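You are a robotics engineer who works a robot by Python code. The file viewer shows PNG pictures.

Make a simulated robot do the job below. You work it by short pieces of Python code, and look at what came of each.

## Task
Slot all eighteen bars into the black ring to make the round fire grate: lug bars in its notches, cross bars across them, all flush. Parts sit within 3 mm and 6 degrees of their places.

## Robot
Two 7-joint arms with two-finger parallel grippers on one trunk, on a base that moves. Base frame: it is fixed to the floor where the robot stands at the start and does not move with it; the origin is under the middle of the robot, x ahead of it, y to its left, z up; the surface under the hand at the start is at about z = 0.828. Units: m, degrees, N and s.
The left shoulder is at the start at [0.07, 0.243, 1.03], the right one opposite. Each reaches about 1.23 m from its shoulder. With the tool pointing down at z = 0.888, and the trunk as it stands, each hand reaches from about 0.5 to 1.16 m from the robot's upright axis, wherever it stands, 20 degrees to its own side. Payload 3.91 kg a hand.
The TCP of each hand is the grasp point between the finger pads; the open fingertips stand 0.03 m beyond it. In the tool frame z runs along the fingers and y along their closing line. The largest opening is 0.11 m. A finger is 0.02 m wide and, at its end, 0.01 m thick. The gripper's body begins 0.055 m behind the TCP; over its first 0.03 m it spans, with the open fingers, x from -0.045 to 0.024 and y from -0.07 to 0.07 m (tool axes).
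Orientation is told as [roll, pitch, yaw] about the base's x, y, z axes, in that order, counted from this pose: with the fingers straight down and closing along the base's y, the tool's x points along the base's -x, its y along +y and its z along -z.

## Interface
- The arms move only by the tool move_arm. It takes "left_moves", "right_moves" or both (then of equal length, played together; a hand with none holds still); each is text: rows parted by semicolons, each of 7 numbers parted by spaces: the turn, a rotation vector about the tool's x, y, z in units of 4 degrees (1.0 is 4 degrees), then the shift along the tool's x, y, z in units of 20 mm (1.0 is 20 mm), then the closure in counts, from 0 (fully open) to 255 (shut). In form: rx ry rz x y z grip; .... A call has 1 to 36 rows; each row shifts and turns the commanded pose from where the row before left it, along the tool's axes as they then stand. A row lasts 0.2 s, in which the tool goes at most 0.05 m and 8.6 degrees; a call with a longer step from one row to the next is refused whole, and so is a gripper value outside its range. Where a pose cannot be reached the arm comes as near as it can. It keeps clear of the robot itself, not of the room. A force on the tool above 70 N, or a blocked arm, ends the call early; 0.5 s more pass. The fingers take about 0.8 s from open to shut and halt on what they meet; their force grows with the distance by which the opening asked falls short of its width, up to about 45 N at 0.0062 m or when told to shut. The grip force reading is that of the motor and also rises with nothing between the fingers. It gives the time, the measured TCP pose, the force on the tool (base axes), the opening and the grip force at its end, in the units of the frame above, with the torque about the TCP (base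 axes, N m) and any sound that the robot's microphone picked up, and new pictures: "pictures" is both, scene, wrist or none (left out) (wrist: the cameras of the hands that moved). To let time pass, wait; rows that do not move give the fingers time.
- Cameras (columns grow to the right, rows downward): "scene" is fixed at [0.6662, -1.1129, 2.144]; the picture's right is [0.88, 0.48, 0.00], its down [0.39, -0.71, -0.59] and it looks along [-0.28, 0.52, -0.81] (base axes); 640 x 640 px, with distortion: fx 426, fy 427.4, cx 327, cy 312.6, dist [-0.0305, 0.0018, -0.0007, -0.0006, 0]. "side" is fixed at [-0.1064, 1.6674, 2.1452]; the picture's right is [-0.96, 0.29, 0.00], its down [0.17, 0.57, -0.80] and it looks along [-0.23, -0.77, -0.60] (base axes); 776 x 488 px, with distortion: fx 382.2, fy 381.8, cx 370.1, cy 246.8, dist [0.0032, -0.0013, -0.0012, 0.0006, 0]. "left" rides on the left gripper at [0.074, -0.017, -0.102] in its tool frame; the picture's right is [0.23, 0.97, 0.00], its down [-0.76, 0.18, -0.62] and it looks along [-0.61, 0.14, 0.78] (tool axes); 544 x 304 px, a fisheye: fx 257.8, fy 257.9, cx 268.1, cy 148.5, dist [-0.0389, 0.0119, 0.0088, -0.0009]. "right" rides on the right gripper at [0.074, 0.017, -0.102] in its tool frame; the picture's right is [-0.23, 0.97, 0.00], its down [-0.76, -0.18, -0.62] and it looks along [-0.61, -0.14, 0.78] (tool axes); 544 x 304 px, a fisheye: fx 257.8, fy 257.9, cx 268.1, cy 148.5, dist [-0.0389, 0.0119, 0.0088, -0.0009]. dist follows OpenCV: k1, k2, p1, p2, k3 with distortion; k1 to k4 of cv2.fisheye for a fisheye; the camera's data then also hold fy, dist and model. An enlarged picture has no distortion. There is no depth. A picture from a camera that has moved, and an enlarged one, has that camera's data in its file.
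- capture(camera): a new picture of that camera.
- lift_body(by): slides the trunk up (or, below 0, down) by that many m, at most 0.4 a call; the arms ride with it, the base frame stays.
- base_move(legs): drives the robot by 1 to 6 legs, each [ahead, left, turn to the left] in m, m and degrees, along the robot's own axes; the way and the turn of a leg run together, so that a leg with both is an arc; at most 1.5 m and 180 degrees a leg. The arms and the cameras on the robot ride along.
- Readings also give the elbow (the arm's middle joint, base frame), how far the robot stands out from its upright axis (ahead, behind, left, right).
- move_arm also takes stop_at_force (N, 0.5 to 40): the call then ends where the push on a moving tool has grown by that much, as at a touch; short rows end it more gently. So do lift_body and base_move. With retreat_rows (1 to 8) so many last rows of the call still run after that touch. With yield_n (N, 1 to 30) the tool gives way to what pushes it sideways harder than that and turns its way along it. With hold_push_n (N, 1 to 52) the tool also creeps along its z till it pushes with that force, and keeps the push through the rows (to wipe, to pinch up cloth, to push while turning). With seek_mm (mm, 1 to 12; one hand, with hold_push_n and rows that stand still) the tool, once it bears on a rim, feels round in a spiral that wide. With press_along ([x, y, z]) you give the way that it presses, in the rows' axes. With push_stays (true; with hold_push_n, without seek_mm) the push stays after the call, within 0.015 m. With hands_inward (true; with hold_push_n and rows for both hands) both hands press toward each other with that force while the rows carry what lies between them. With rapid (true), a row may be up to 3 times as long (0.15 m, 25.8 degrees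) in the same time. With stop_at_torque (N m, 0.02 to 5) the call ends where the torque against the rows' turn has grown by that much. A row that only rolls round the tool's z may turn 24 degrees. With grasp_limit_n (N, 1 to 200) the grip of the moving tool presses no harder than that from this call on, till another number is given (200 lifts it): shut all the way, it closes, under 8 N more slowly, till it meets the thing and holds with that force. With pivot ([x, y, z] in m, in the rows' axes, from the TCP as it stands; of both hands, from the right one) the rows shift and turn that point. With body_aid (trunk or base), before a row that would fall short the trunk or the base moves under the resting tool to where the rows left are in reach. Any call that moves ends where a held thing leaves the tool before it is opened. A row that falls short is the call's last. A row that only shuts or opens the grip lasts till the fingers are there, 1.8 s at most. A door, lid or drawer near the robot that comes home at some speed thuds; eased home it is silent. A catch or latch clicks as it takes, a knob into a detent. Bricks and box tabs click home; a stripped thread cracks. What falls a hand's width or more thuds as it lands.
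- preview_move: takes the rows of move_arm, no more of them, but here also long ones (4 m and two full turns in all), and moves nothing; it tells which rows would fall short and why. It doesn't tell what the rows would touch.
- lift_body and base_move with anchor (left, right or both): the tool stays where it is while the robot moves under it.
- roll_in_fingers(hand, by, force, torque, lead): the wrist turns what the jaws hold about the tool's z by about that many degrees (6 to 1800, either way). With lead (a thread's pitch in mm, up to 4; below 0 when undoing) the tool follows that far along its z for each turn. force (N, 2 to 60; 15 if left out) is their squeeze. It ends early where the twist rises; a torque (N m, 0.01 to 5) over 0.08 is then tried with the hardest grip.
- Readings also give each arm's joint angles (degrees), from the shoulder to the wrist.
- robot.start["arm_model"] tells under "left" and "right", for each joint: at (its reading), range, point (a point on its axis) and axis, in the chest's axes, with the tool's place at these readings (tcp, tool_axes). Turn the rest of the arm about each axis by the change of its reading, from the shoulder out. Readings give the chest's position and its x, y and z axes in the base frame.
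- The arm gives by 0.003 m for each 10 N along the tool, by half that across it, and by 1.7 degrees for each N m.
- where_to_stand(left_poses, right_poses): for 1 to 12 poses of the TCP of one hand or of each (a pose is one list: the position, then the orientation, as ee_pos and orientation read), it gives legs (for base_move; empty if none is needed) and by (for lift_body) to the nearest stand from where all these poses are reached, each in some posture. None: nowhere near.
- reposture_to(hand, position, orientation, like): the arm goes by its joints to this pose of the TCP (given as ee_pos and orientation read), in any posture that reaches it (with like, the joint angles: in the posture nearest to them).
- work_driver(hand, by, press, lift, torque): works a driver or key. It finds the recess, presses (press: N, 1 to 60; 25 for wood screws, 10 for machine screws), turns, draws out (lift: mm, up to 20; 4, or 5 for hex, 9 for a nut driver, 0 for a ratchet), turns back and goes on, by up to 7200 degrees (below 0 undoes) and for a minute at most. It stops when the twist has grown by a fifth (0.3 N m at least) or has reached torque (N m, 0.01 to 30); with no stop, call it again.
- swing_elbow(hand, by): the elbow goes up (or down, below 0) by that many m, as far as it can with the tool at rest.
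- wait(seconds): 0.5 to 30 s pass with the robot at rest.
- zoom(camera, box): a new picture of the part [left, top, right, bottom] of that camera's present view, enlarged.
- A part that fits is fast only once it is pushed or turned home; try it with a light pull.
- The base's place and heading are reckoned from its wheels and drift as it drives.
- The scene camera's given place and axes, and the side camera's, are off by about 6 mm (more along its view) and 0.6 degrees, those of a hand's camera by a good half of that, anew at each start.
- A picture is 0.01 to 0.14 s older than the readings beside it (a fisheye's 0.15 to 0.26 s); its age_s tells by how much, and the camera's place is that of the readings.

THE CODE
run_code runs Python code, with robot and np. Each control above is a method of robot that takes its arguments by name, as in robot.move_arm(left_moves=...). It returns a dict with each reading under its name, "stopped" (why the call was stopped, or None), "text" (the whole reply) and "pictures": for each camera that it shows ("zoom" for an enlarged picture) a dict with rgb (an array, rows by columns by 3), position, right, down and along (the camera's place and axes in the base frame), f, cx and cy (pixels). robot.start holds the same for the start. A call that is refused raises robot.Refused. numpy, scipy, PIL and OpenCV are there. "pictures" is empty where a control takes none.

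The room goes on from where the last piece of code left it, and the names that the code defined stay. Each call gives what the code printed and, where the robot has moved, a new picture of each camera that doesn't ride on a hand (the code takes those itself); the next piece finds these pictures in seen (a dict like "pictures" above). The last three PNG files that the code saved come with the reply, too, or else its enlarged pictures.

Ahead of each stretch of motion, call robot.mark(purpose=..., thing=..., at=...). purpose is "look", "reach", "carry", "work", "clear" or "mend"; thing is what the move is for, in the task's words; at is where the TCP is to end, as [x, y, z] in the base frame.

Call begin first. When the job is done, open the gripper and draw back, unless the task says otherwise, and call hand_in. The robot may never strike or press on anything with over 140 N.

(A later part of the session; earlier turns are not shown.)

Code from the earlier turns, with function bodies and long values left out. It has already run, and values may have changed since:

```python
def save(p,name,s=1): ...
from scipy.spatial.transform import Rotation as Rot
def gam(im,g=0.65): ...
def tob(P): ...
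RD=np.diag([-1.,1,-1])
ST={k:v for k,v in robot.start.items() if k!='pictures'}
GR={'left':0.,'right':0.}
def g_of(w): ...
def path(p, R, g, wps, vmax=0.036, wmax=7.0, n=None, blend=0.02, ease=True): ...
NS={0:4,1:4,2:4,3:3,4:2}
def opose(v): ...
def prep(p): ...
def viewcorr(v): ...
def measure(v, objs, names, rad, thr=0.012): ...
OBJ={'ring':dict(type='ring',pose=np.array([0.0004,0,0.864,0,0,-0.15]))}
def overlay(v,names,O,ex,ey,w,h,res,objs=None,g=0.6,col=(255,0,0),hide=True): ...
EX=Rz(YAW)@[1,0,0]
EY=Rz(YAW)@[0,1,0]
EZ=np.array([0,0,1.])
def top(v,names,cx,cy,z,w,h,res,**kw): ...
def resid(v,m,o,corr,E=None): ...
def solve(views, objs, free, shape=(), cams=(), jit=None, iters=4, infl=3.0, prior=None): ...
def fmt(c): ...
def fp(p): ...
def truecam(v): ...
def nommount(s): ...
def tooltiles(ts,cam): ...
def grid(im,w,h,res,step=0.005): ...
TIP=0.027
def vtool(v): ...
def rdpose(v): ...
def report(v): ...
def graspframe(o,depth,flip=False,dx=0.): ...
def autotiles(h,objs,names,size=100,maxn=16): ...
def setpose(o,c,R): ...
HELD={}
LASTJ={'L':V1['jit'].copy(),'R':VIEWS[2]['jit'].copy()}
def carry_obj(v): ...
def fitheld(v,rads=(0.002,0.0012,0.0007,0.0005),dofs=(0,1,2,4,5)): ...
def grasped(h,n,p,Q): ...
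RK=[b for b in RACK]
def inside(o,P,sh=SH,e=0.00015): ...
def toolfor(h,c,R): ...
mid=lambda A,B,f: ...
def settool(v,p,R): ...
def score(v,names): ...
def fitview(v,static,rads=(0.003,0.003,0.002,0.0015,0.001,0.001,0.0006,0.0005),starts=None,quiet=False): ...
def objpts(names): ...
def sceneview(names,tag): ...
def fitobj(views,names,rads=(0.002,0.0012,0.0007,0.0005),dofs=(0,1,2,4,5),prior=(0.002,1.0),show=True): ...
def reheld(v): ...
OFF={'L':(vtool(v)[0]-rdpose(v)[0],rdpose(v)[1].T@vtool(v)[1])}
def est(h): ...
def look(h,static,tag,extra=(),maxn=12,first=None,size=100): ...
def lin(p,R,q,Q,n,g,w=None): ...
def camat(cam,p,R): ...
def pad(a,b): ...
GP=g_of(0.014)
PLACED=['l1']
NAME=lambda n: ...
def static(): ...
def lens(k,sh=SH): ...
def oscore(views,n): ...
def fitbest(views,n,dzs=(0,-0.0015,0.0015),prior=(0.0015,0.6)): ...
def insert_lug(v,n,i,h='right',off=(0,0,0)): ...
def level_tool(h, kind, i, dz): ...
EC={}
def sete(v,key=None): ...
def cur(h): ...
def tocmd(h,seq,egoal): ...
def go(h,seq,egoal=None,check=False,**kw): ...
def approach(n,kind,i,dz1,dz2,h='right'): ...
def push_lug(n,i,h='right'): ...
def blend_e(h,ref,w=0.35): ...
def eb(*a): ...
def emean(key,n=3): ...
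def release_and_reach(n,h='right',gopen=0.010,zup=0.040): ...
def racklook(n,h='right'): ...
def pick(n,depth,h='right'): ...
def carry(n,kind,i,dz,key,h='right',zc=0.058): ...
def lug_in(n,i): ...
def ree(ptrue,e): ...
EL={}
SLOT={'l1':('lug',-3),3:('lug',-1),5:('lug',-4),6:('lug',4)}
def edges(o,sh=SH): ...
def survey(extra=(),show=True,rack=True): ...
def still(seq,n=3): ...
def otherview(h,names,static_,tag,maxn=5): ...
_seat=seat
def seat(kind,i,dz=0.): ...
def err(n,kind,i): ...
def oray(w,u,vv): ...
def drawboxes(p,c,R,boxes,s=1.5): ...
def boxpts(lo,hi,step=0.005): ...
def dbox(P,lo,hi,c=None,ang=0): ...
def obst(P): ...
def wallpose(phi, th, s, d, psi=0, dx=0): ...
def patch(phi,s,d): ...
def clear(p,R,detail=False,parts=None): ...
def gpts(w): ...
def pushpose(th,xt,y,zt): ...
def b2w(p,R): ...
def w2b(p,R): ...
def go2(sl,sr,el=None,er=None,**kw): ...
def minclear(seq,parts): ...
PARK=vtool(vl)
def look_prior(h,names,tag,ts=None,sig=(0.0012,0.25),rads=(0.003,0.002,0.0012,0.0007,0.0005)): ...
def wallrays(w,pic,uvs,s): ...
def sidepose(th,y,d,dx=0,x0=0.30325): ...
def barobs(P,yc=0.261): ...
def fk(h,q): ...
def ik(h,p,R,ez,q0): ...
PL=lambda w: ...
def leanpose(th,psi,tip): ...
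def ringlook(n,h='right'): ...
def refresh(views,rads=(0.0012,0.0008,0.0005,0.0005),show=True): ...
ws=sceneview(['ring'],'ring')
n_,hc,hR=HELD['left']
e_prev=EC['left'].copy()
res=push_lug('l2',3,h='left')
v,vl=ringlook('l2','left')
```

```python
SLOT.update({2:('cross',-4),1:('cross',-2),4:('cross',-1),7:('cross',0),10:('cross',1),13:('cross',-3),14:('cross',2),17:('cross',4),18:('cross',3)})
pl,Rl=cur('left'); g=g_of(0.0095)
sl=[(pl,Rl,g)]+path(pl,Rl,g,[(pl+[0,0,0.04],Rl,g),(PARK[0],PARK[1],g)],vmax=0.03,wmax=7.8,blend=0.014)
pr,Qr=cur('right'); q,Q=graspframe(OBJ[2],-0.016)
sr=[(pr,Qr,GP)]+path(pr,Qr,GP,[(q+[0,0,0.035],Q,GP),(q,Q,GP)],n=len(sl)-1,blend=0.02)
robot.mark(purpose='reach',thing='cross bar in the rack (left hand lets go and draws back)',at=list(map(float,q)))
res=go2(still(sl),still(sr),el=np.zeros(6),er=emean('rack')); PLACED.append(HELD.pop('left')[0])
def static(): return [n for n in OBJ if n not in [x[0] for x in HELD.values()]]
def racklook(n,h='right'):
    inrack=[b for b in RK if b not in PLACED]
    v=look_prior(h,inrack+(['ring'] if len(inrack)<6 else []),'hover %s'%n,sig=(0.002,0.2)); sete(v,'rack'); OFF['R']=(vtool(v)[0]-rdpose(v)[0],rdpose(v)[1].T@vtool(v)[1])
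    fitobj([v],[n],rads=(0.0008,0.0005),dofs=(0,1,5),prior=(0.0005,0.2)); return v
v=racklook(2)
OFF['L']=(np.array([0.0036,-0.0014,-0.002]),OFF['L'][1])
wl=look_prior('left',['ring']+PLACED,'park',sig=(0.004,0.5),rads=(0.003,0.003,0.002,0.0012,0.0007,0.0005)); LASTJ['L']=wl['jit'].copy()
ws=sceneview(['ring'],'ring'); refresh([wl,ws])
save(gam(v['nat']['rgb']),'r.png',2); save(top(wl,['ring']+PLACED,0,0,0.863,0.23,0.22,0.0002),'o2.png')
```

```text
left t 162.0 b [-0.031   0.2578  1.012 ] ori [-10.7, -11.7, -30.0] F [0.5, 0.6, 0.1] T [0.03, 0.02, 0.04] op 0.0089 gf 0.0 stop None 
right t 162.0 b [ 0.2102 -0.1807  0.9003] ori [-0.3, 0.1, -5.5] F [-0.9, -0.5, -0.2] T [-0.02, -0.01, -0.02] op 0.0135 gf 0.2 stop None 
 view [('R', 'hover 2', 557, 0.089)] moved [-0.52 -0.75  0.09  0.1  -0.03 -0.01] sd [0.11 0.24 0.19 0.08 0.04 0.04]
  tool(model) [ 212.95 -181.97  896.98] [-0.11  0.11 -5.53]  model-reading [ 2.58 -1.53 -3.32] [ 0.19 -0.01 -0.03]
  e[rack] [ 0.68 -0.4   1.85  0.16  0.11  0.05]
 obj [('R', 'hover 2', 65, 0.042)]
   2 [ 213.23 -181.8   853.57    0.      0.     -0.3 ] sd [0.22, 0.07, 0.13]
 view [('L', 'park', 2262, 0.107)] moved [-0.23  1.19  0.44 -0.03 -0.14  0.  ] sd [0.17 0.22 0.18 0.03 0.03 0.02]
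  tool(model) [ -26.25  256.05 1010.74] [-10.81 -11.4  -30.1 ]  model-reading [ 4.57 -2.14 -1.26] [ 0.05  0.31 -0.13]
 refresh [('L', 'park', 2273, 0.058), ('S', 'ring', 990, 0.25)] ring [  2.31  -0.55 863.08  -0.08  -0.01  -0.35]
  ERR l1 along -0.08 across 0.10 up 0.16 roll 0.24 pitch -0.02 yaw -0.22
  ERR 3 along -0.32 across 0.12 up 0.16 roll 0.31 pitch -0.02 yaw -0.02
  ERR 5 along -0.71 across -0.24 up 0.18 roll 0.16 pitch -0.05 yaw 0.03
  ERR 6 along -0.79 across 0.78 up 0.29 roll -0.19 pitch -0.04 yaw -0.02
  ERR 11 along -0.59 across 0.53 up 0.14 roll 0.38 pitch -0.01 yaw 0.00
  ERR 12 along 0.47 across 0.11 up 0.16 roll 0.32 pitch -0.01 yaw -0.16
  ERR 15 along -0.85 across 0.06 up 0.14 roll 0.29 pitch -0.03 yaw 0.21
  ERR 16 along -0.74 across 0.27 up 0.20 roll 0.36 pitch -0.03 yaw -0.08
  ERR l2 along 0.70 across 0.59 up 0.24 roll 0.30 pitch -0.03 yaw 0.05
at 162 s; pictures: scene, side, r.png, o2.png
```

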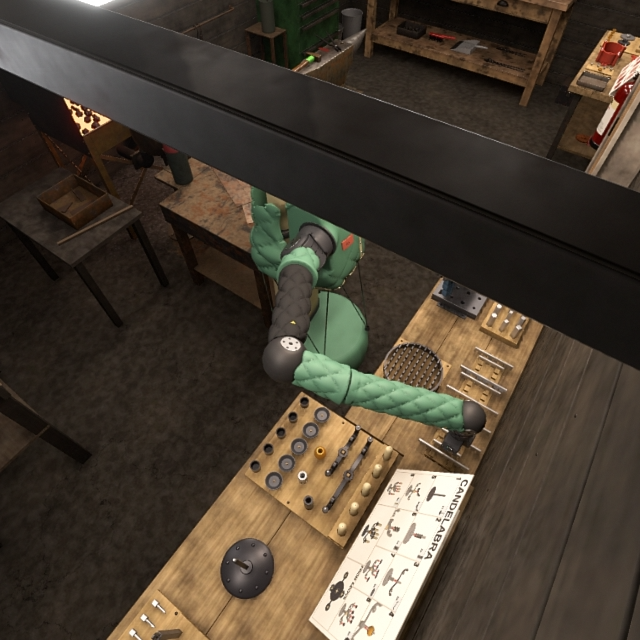

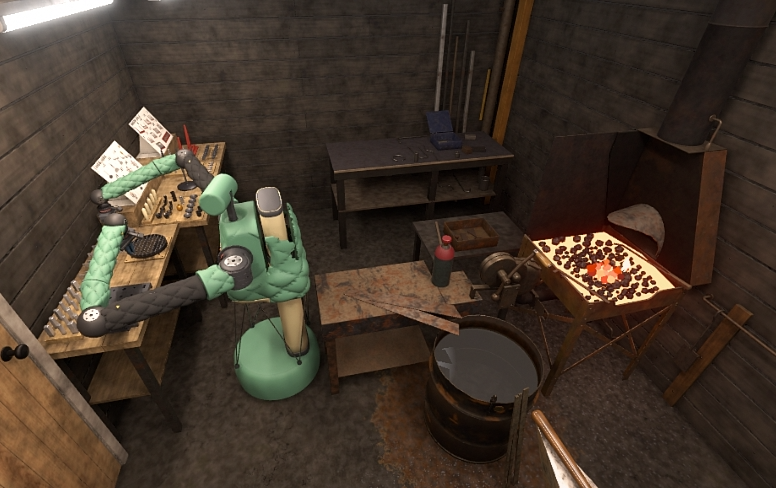

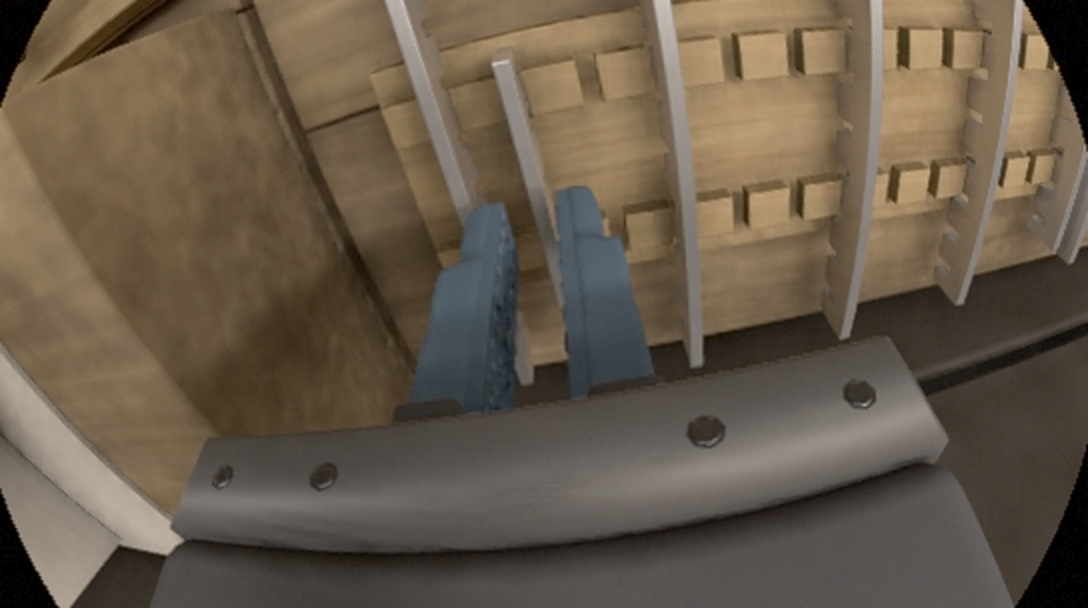

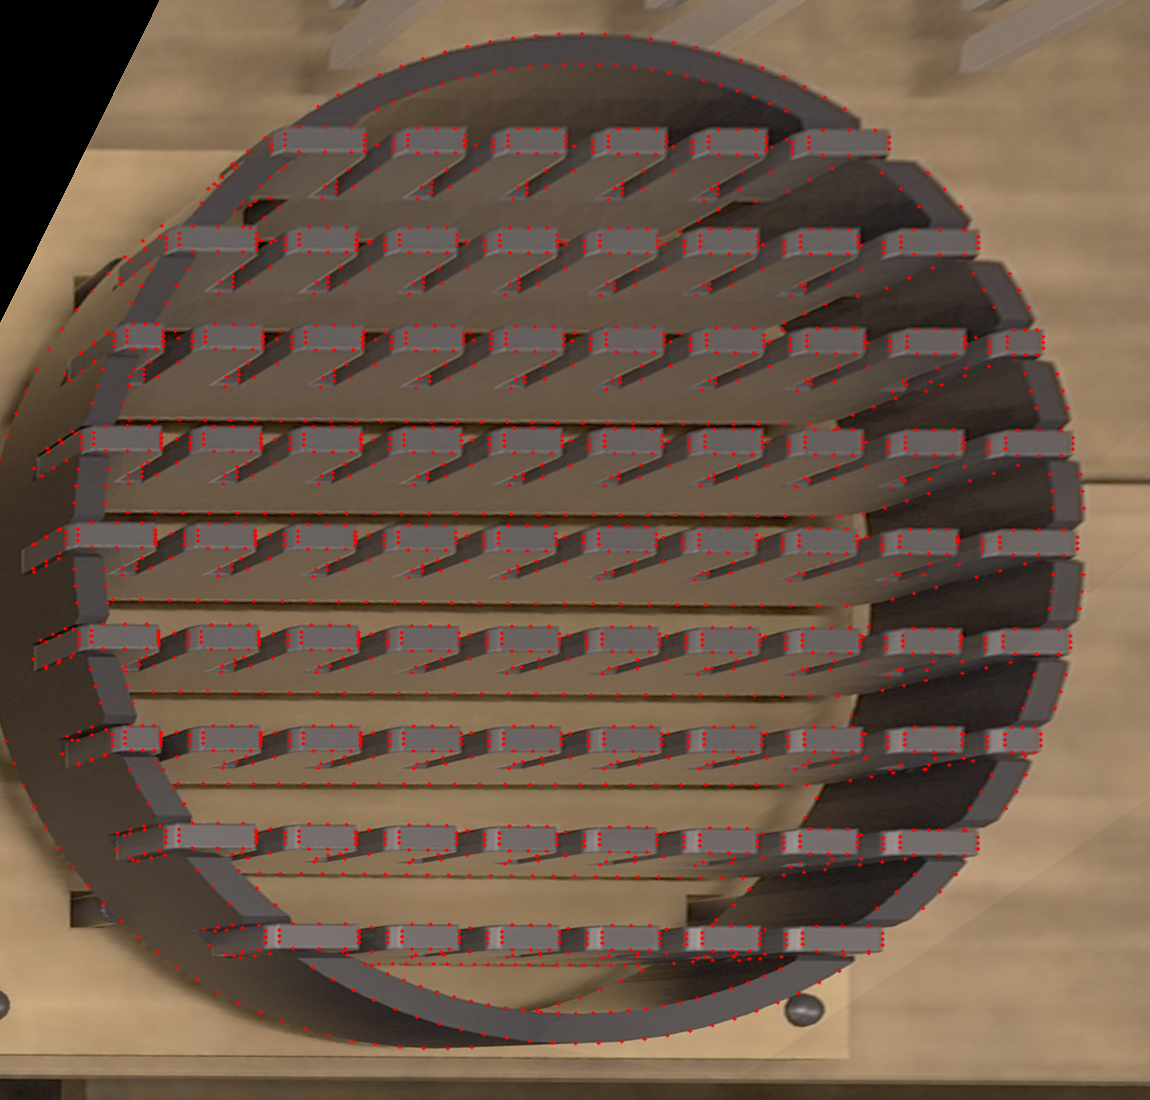

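```python
def shiftgroup(dx,dy,views=()):
    for n in ['ring']+PLACED: OBJ[n]['pose'][:2]+=[dx,dy]
    for w in views:
        p,R=vtool(w); settool(w,p+EX*dx+EY*dy,R)
def regroup(ws,views):
    best=[]
    for dx in np.arange(-2.4,2.41,0.8)/1000:
        for dy in np.arange(-1.6,1.61,0.8)/1000:
            shiftgroup(dx,dy); best.append((score(ws,['ring']),dx,dy)); shiftgroup(-dx,-dy)
    best.sort(reverse=True); print(' regroup',[(round(s),round(a*1000,1),round(b*1000,1)) for s,a,b in best[:3]]); shiftgroup(best[0][1],best[0][2],views)
regroup(ws,[wl]); refresh([wl,ws]); report(wl)
save(top(ws,['ring']+PLACED,0,0,0.863,0.23,0.22,0.0002),'o2.png')
```

```text
regroup [(138, np.float64(-1.6), np.float64(0.0)), (85, np.float64(-1.6), np.float64(0.8)), (76, np.float64(-1.6), np.float64(-0.8))]
 refresh [('L', 'park', 2279, 0.061), ('S', 'ring', 1270, 0.195)] ring [  0.69  -0.4  863.08  -0.08  -0.01  -0.24]
  ERR l1 along -0.10 across 0.07 up 0.14 roll 0.22 pitch -0.02 yaw -0.22
  ERR 3 along -0.41 across 0.07 up 0.09 roll 0.32 pitch -0.00 yaw -0.01
  ERR 5 along -0.74 across -0.25 up 0.16 roll -0.02 pitch -0.05 yaw 0.02
  ERR 6 along -1.04 across 0.55 up 0.09 roll -0.17 pitch 0.00 yaw -0.06
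  ERR 11 along -0.72 across 0.44 up 0.03 roll 0.35 pitch 0.02 yaw -0.01
  ERR 12 along 0.36 across 0.05 up 0.09 roll 0.30 pitch 0.01 yaw -0.17
  ERR 15 along -0.89 across 0.03 up 0.12 roll 0.28 pitch -0.03 yaw 0.21
  ERR 16 along -0.92 across 0.13 up 0.05 roll 0.32 pitch 0.00 yaw -0.12
  ERR l2 along 0.50 across 0.42 up 0.08 roll 0.17 pitch 0.01 yaw -0.01
  tool(model) [ -27.9   256.   1010.72] [-10.81 -11.42 -30.06]  model-reading [ 2.92 -2.04 -1.28] [ 0.05  0.3  -0.08]
at 162 s; pictures: o2.png
```

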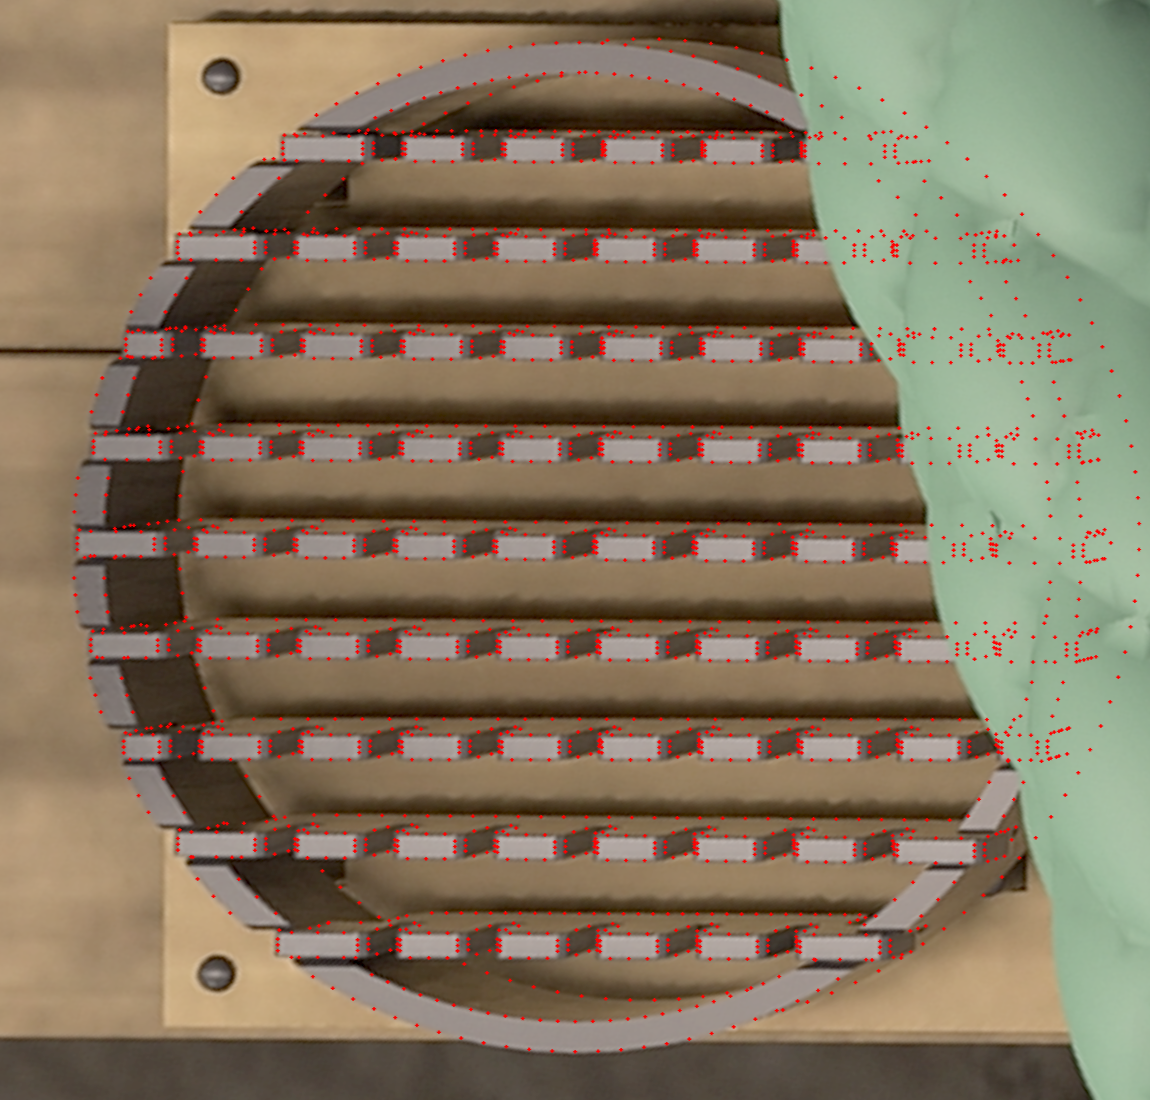

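```python
LUGS=[n for n in PLACED if OBJ[n]['type']=='lug']
def crossoff(i):
    c,R=_seat('cross',i); D=[]
    for n in LUGS:
        j=SLOT[n][1]
        if abs(j)<=NS[abs(i)] and abs(i)<=NS[abs(j)]:
            o,Ro=opose(OBJ[n]['pose']); d=R.T@(o+Ro@[0.02*i,0,-0.006]-c); D.append([d[0]-0.02*j,d[1]])
    D=np.array(D); return (D.max(0)+D.min(0))/2,(D.max(0)-D.min(0))/2
def seat(kind,i,dz=0.):
    c,R=_seat(kind,i,dz)
    if kind=='cross': c=c+R@np.r_[crossoff(i)[0],0]
    return c,R
def cerr(n,i):
    c,R=seat('cross',i); o,Ro=opose(OBJ[n]['pose']); d=R.T@(o+Ro@[0,0,-0.012]-c+[0,0,0.012])*1000; e=Rot.from_matrix(R.T@Ro).as_euler('xyz',degrees=True)
    print('  CERR',n,'along %.2f across %.2f up %.2f roll %.2f pitch %.2f yaw %.2f'%(*d,*e),'spread',(crossoff(i)[1]*1000).round(2)); return d,e
def carry_cross(n,i,dz=0.030,h='right'):
    p,R=cur(h); q,Q=toolfor(h,*seat('cross',i,dz)); a=p+[0,0,0.028]; b=p+(q-p)*[0.1,0.1,0]+[0,0,0.052]; c=q+(p-q)*[0.03,0.03,0]+[0,0,0.016]; b[2]=min(b[2],c[2])
    seq=still(path(p,R,255,[(a,R,255),(b,R,255),(c,Q,255),(q,Q,255)],vmax=0.028,blend=0.009))
    robot.mark(purpose='carry',thing='cross bar to its place in the ring',at=list(map(float,q)))
    res=go(h,seq,emean('crosshover') if 'crosshover' in EL else emean('luglow'),check=True); assert not res['stopped']
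pick(2,0.007); carry_cross(2,-4); v,vl=ringlook(2); cerr(2,-4); sete(v,'crosshover')
save(gam(v['nat']['rgb']),'r.png',2); save(top(v,['ring']+PLACED+[2],0,-0.03,0.875,0.2,0.2,0.0002),'o1.png')
c,R=opose(OBJ[2]['pose']); save(overlay(vl,[2],c+R@[0,0.0025,-0.015],-EX,-EZ,0.2,0.07,0.00015),'o2.png')
```

```text
right t 163.6 b [ 0.2108 -0.1797  0.8751] ori [0.2, -0.2, -4.9] F [0.6, -0.1, -0.2] T [-0.01, 0.01, 0.0] op 0.004 gf 45.4 stop None 
right t 166.9 b [-0.0032 -0.0799  0.9153] ori [0.0, -0.3, -5.5] F [-0.1, -0.4, -0.9] T [0.0, 0.01, 0.01] op 0.004 gf 44.7 stop None 
 view [('R', 'ring 2', 1676, 0.076)] score 1189 sd [0.13 0.16 0.12 0.05 0.04 0.03] jit [ 0.27  0.23  2.35  0.03  0.12 -0.02]
  tool(model) [ -0.19 -80.99 913.49] [ 0.17 -0.36 -5.49]  model-reading [ 2.95 -1.37 -1.81] [ 0.16 -0.08  0.01]
 observer [('L', 'obs', 2241, 0.058)] [ 2.08 -0.9   1.99  0.04 -0.17 -0.22]
 obj [('R', 'ring 2', 34, 0.02), ('L', 'obs', 93, 0.125)]
   2 [  1.18 -81.06 893.69   0.    -0.08  -0.67] sd [0.14, 0.18, 0.15, 0.38, 0.22, 0.3]
   score [30, 74]
   in tool [-1.24 -0.11 19.82] [-0.17  0.28 -0.19]
  CERR 2 along 0.98 across -0.42 up 30.50 roll 0.08 pitch -0.07 yaw -0.43 spread [0.36 0.64]
  e[crosshover] [ 0.51 -1.18  1.35  0.11 -0.2   0.09]
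at 167 s; pictures: scene, side, r.png, o1.png, o2.png
```

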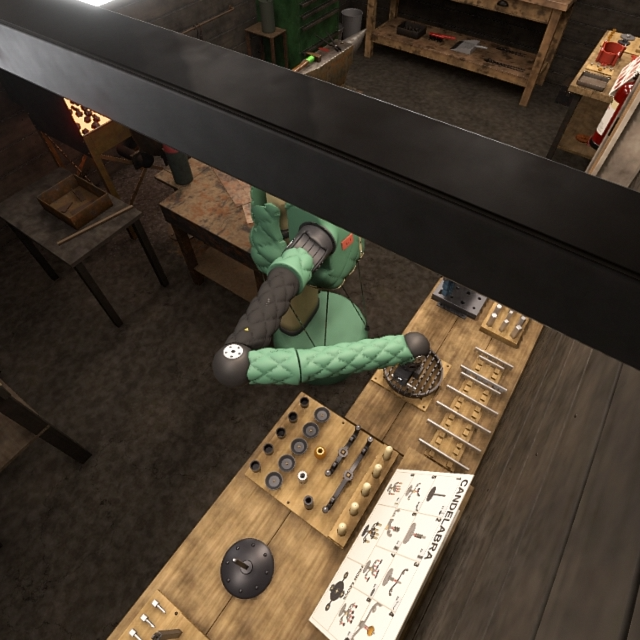

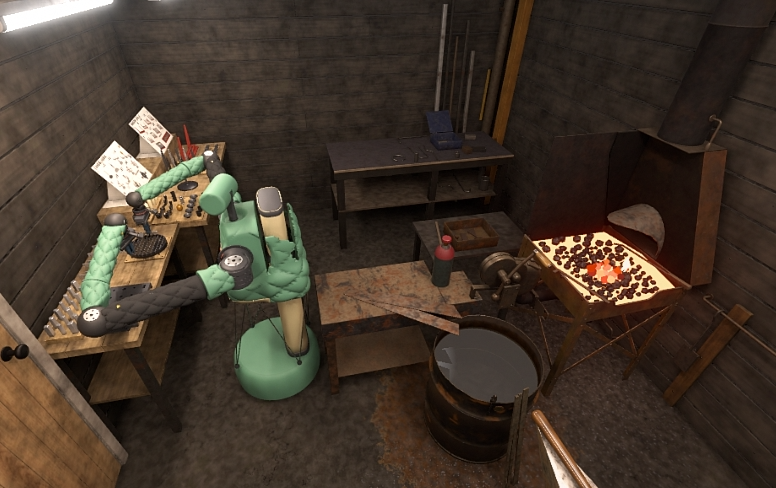

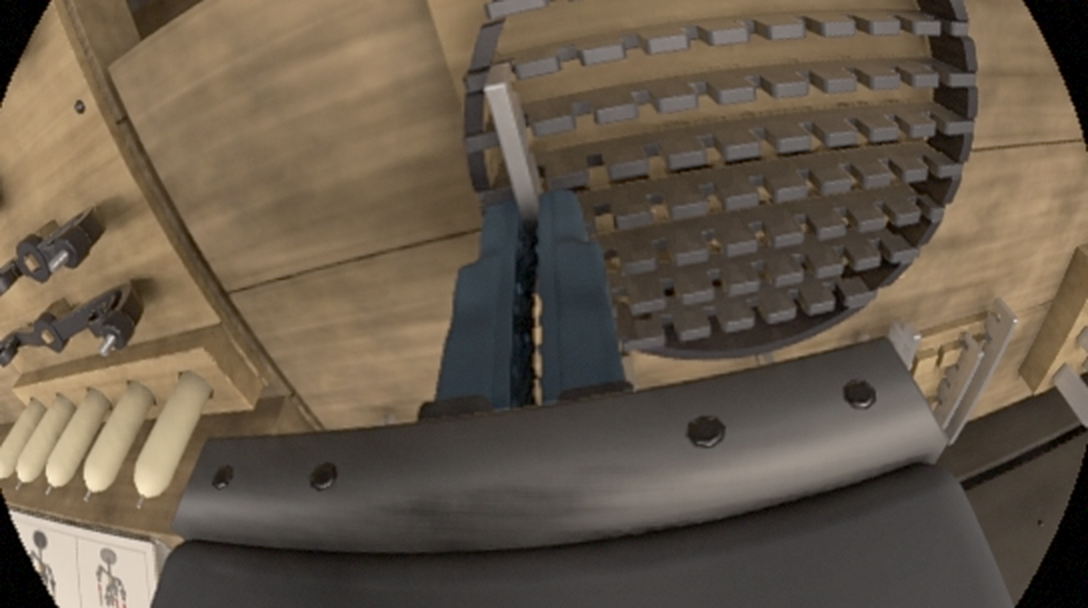

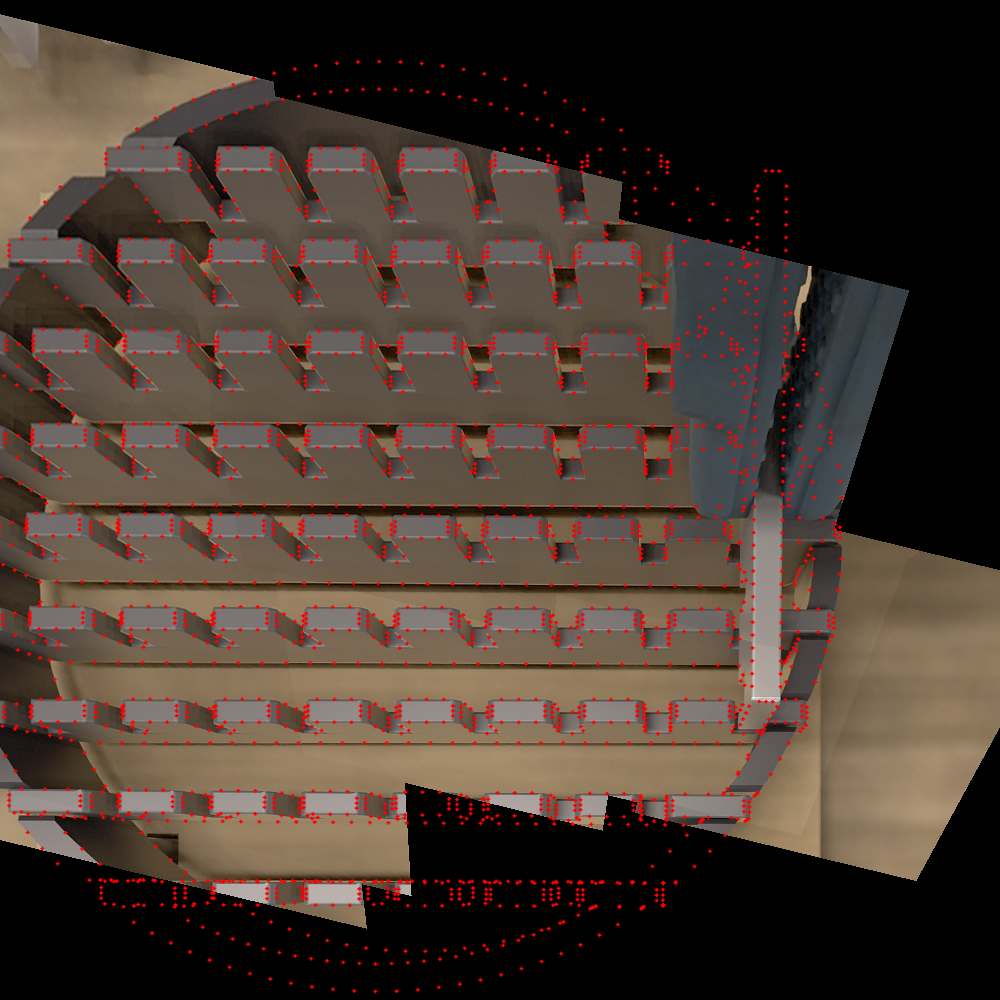

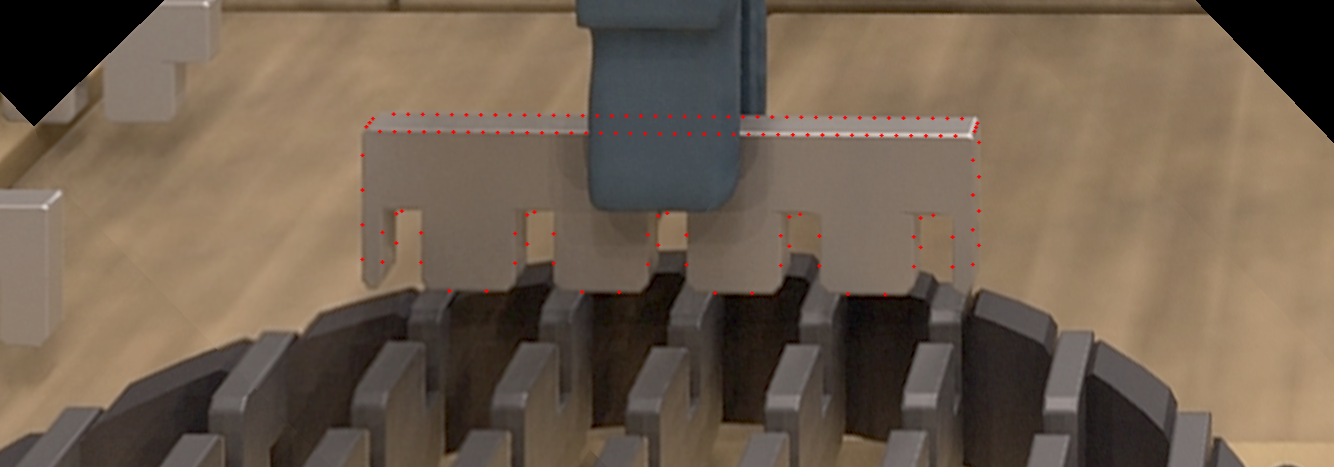

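```python
def cross_low(n,i,d):
    e0=emean('crosslow',4) if 'crosslow' in EL else EC['right']; blend_e('right',e0,0.5)
    res=approach(n,'cross',i,min(0.0275,d[2]/1000),0.0140); assert not res['stopped']
    ep=EC['right'].copy(); v,vl=ringlook(n); d,e=cerr(n,i); sete(v,'crosslow'); blend_e('right',ep,0.3)
    return v,vl,d,e
def cross_push(n,i,h='right'):
    depth=TIP-HELD[h][1][2]; p,R=cur(h); q,Q=toolfor(h,*seat('cross',i,depth+0.0004)); q1=q.copy(); q1[2]=p[2]-0.0003
    seq=still([(q1,Q,255)]+lin(q1,Q,q,Q,3,255,[2,2.2,2]))
    robot.mark(purpose='carry',thing='cross bar down into the slots',at=list(map(float,q)))
    res=go(h,seq,stop_at_force=12); print('  mean force',ST.get(h+'_mean force'),'depth',round(depth*1000,2))
    v,vl=ringlook(n); d,e=cerr(n,i)
    c,R=opose(OBJ[n]['pose']); save(overlay(vl,[n],c+R@[0,0.0025,-0.01],-EX,-EZ,0.21,0.06,0.00016),'o2.png')
    return v,vl,d,e,depth
v,vl,d,e=cross_low(2,-4,cerr(2,-4)[0]); assert abs(d[0])<1.3 and abs(d[1])<1.3 and abs(e[1])<1
v,vl,d,e,depth=cross_push(2,-4)
```

```text
CERR 2 along 0.98 across -0.42 up 30.50 roll 0.08 pitch -0.07 yaw -0.43 spread [0.36 0.64]
right t 168.9 b [-0.0023 -0.0795  0.8984] ori [0.1, -0.3, -5.0] F [-0.3, 0.2, -0.8] T [0.01, 0.0, 0.02] op 0.004 gf 45.0 stop None 
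 view [('R', 'ring 2', 1494, 0.096)] score 973 sd [0.12 0.15 0.13 0.05 0.04 0.03] jit [-1.46  0.12  2.14  0.09  0.18  0.07]
  tool(model) [ -0.23 -80.79 896.56] [ 0.23 -0.2  -4.99]  model-reading [ 1.93 -1.47 -1.84] [0.14 0.09 0.01]
 observer [('L', 'obs', 2144, 0.072)] [ 2.23 -0.88  2.09  0.03 -0.19 -0.21]
 obj [('R', 'ring 2', 37, 0.027), ('L', 'obs', 86, 0.116)]
   2 [  1.01 -80.79 876.83   0.13   0.1   -0.19] sd [0.14, 0.18, 0.16, 0.37, 0.24, 0.31]
   score [33, 67]
   in tool [-1.17 -0.08 19.73] [-0.11  0.3  -0.19]
  CERR 2 along 0.77 across -0.11 up 13.64 roll 0.21 pitch 0.11 yaw 0.06 spread [0.36 0.64]
  e[crosslow] [ 1.4  -1.4   0.9   0.26 -0.11  0.15]
right t 170.5 b [-0.0027 -0.0789  0.8934] ori [0.1, -0.3, -5.0] F [-0.1, -1.2, -1.0] T [-0.01, 0.0, 0.02] op 0.004 gf 44.9 stop None 
  mean force [0.2, -0.61, -0.7] depth 7.27
 view [('R', 'ring 2', 1432, 0.145)] score 765 sd [0.13 0.16 0.14 0.06 0.05 0.03] jit [-1.07  2.39  2.05  0.24  0.03 -0.07]
  tool(model) [ -0.91 -80.57 890.96] [ 0.16 -0.04 -5.03]  model-reading [ 1.67 -1.79 -2.44] [ 0.08  0.25 -0.03]
 observer [('L', 'obs', 2119, 0.102)] [ 1.94 -0.98  2.07  0.03 -0.17 -0.22]
 obj [('R', 'ring 2', 33, 0.022), ('L', 'obs', 75, 0.149)]
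   2 [  0.14 -80.65 870.79  -0.23  -0.04  -0.14] sd [0.16, 0.19, 0.17, 0.49, 0.26, 0.33]
   score [27, 56]
   in tool [-1.04 -0.13 20.17] [-0.39  0.   -0.11]
  CERR 2 along -0.07 across -0.03 up 7.60 roll -0.15 pitch -0.02 yaw 0.10 spread [0.36 0.64]
at 171 s; pictures: scene, side, o2.png
```

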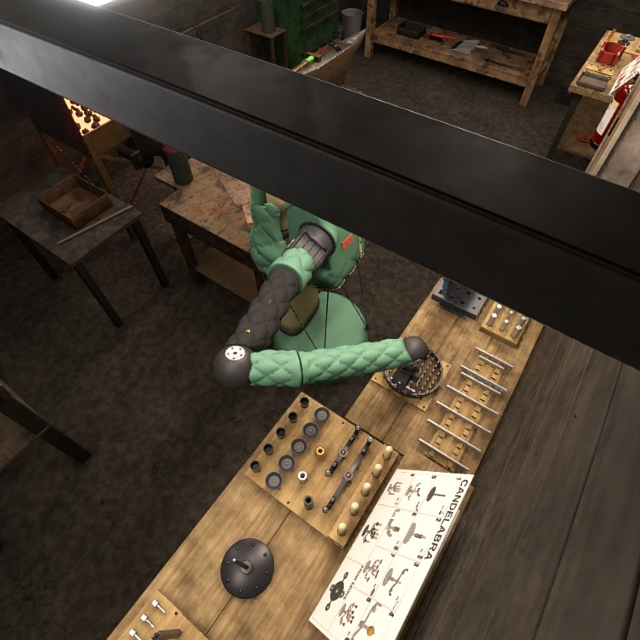

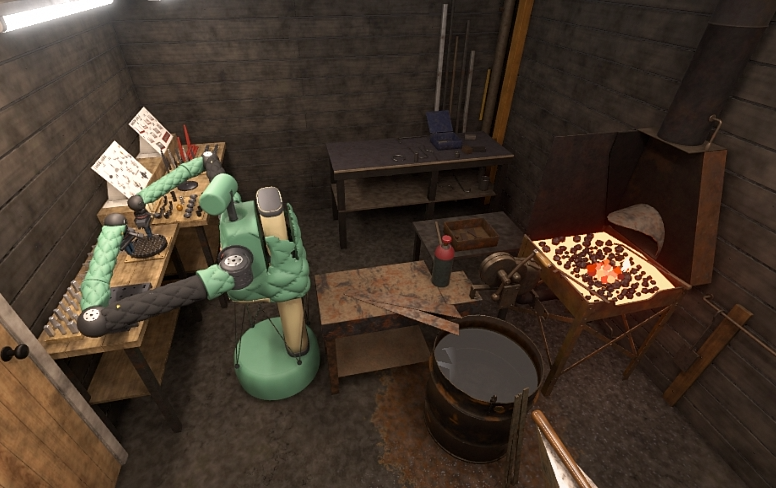

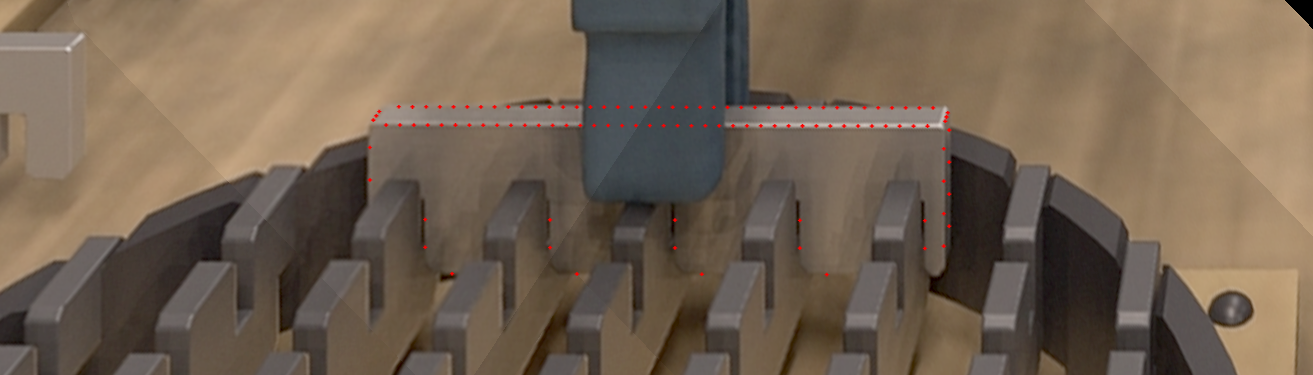

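```python
def checkdrop(n,i):
    wl=otherview('left',['ring'],['ring']+PLACED,'drop',maxn=4); res_=[]
    for dz in (0,0.002,0.004,0.006,0.008):
        setpose(OBJ[n],*seat('cross',i,dz)); fitobj([wl],[n],rads=(0.0012,0.0007,0.0005),dofs=(0,2,4),prior=(0.001,1.0),show=False); res_.append((score(wl,[n]),OBJ[n]['pose'].copy()))
    print('  scores',[round(a) for a,b in res_]); OBJ[n]['pose']=max(res_,key=lambda a:a[0])[1]; d,e=cerr(n,i)
    c,R=opose(OBJ[n]['pose']); save(overlay(wl,[n],c+R@[0,0.0025,-0.005],-EX,-EZ,0.21,0.06,0.00016),'o2.png'); return wl,d,e
p,R=cur('right'); g=g_of(0.010); q=p+[0,0,0.011]
robot.mark(purpose='clear',thing='cross bar',at=list(map(float,q)))
res=go('right',[(p,R,g)]+still(lin(p,R,q,R,2,g),2)); HELD.pop('right')
wl,d,e=checkdrop(2,-4)
```

```text
right t 172.1 b [-0.0037 -0.0797  0.9038] ori [0.1, -0.3, -5.0] F [0.2, 0.1, 0.5] T [-0.02, 0.01, -0.01] op 0.0099 gf 0.0 stop None 
 observer [('L', 'drop', 2115, 0.101)] [ 1.77 -0.89  1.51 -0.01 -0.13 -0.17]
  scores [56, 42, 42, 24, 21]
  CERR 2 along 0.03 across -0.02 up -0.30 roll 0.00 pitch -0.09 yaw -0.00 spread [0.36 0.64]
at 172 s; pictures: scene, side, o2.png
```

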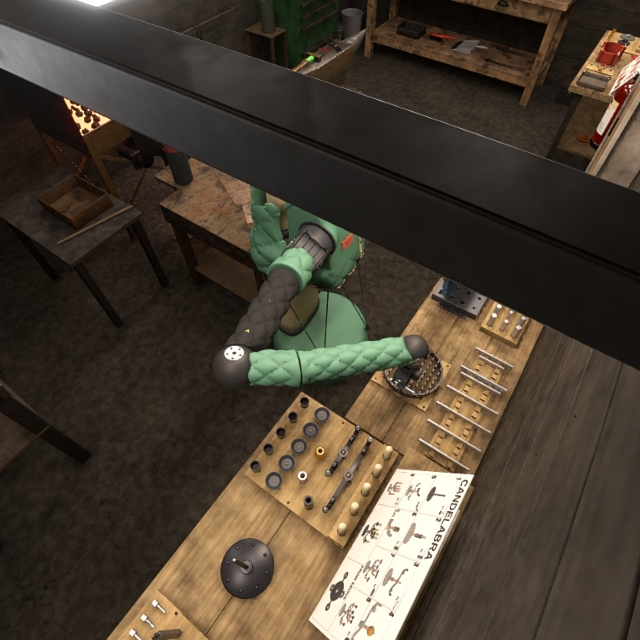

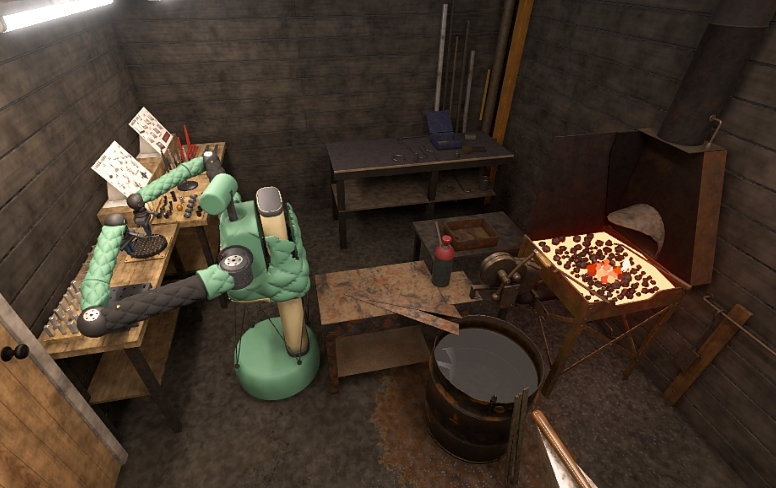

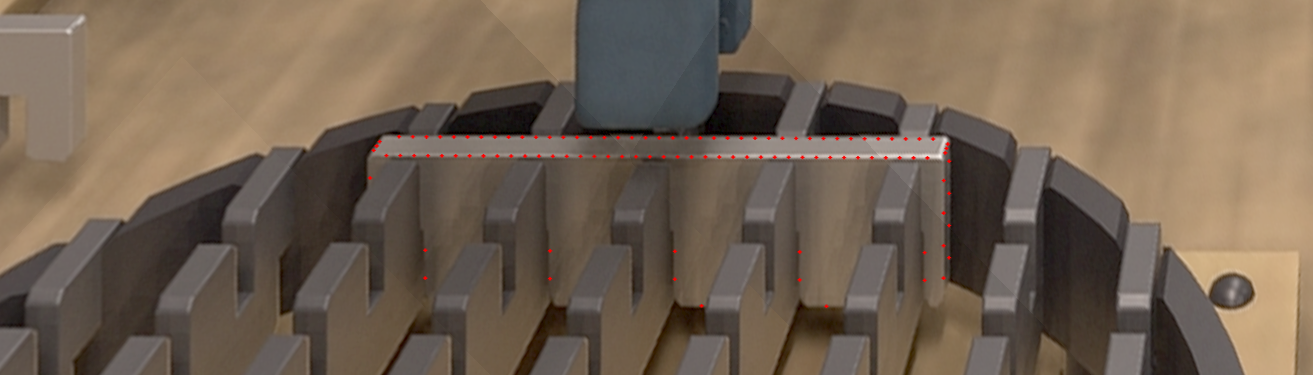

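```python
PLACED.append(2)
wl=otherview('left',['ring'],['ring']+PLACED,'obs',maxn=4); ws=sceneview(['ring'],'s')
refresh([wl,ws])
for i in range(-4,5): print(i,(crossoff(i)[1]*1000).round(2))
```

```text
 observer [('L', 'obs', 2252, 0.107)] [ 1.78 -0.89  1.53 -0.01 -0.14 -0.18]
 refresh [('L', 'obs', 2265, 0.062), ('S', 's', 770, 0.192)] ring [  0.5   -0.27 863.08  -0.08  -0.01  -0.27]
  ERR l1 along -0.12 across 0.07 up 0.13 roll 0.27 pitch -0.00 yaw -0.23
  ERR 3 along 0.12 across 0.14 up 0.26 roll 0.39 pitch -0.09 yaw -0.01
  ERR 5 along -0.88 across -0.26 up 0.06 roll 0.59 pitch -0.02 yaw 0.00
  ERR 6 along -1.10 across 0.48 up 0.00 roll -0.52 pitch 0.02 yaw -0.07
  ERR 11 along -0.38 across 0.14 up -0.24 roll 0.62 pitch 0.08 yaw 0.01
  ERR 12 along 0.68 across 0.06 up 0.40 roll 0.44 pitch -0.06 yaw -0.08
  ERR 15 along 0.12 across 0.24 up 0.31 roll 0.31 pitch -0.09 yaw 0.09
  ERR 16 along -0.07 across -0.01 up -0.03 roll 0.35 pitch -0.01 yaw -0.06
  ERR l2 along 0.43 across 0.36 up -0.01 roll -0.28 pitch 0.03 yaw -0.03
  ERR 2 along -0.21 across 0.16 up -0.14 roll -0.33 pitch -0.22 yaw 0.26
-4 [0.06 0.54]
-3 [0.14 0.54]
-2 [0.34 0.89]
-1 [0.33 0.89]
0 [0.31 0.89]
1 [0.3  0.89]
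2 [0.29 0.89]
3 [0.26 0.54]
4 [0.23 0.54]
at 172 s; pictures: 944_zoom.png, 945_zoom.png, 946_zoom.png
```

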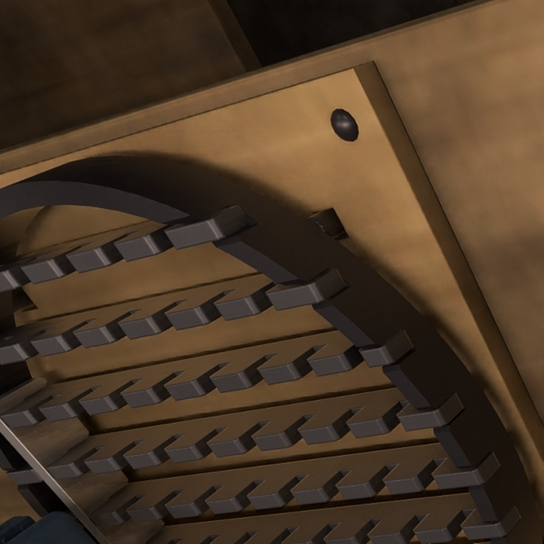

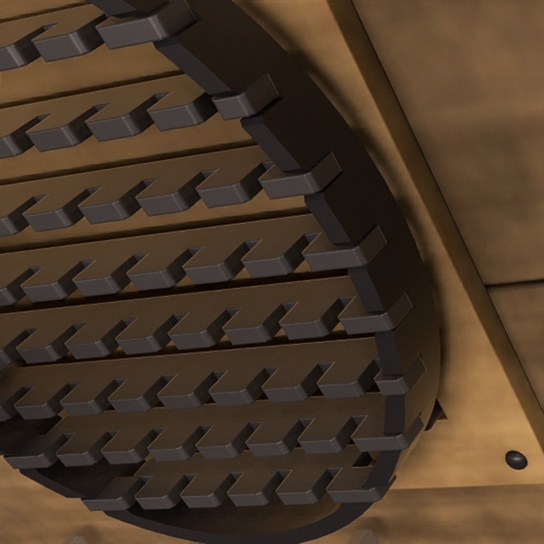

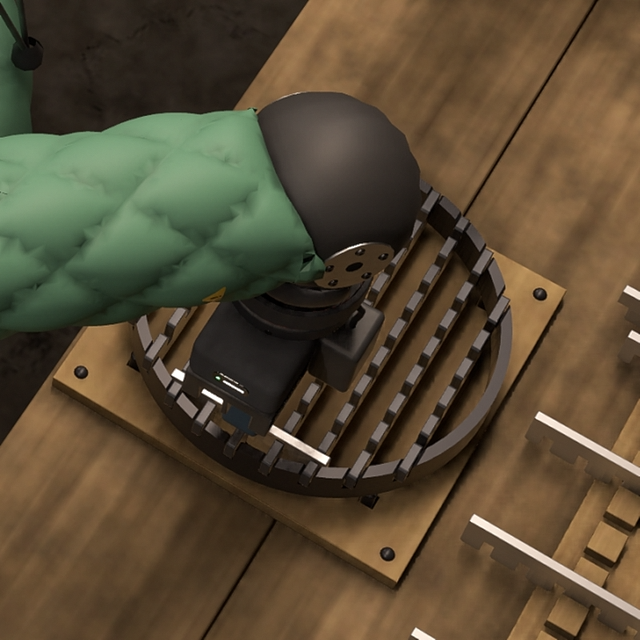

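```python
def reach_rack(n,h='right',zup=0.029):
    p,R=cur(h); g=GR[h]; q,Q=graspframe(OBJ[n],-0.016)
    a=p+[0,0,0.013]; b=p+(q-p)*[0.08,0.08,0]+[0,0,zup]; c=q+(p-q)*[0.06,0.06,0]; c[2]=max(b[2],q[2]+0.014)
    seq=still(path(p,R,g,[(a,R,g),(b,mid(R,Q,0.06),g),(c,Q,GP),(q,Q,GP)],vmax=0.034,wmax=8.0,blend=0.012))
    print('rows',len(seq),tob(p),tob(b),tob(q))
    robot.mark(purpose='reach',thing='next '+NAME(n)+' in the rack',at=list(map(float,q)))
    res=go(h,seq,emean('rack'),check=True); assert not res['stopped']
    return racklook(n)
v=reach_rack(13)
print(fp(OBJ[13]['pose']))
c,R=opose(OBJ[13]['pose']); save(overlay(v,[13],c,EY,-EX,0.1,0.2,0.0003),'o1.png')
```

```text
rows 15 [-0.0011 -0.0806  0.9016] [ 0.0162 -0.0676  0.9306] [0.2147 0.0821 0.896 ]
right t 175.2 b [0.2093 0.0828 0.8996] ori [0.1, -0.2, -5.1] F [0.1, -1.2, 0.0] T [-0.02, -0.04, 0.02] op 0.0137 gf 0.1 stop None 
 view [('R', 'hover 13', 765, 0.093)] moved [ 1.56  1.31  1.39 -0.16 -0.   -0.07] sd [0.09 0.16 0.07 0.05 0.02 0.02]
  tool(model) [213.57  82.14 897.1 ] [ 0.08 -0.09 -5.08]  model-reading [ 4.22 -0.99 -2.5 ] [-0.01  0.11  0.02]
  e[rack] [-0.25 -0.31  2.68  0.26 -0.03  0.41]
 obj [('R', 'hover 13', 46, 0.05)]
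   13 [214.8   82.06 852.97   0.     0.    -0.31] sd [0.47, 0.11, 0.14]
[214.8   82.06 852.97   0.     0.    -0.31]
at 175 s; pictures: scene, side, o1.png
```

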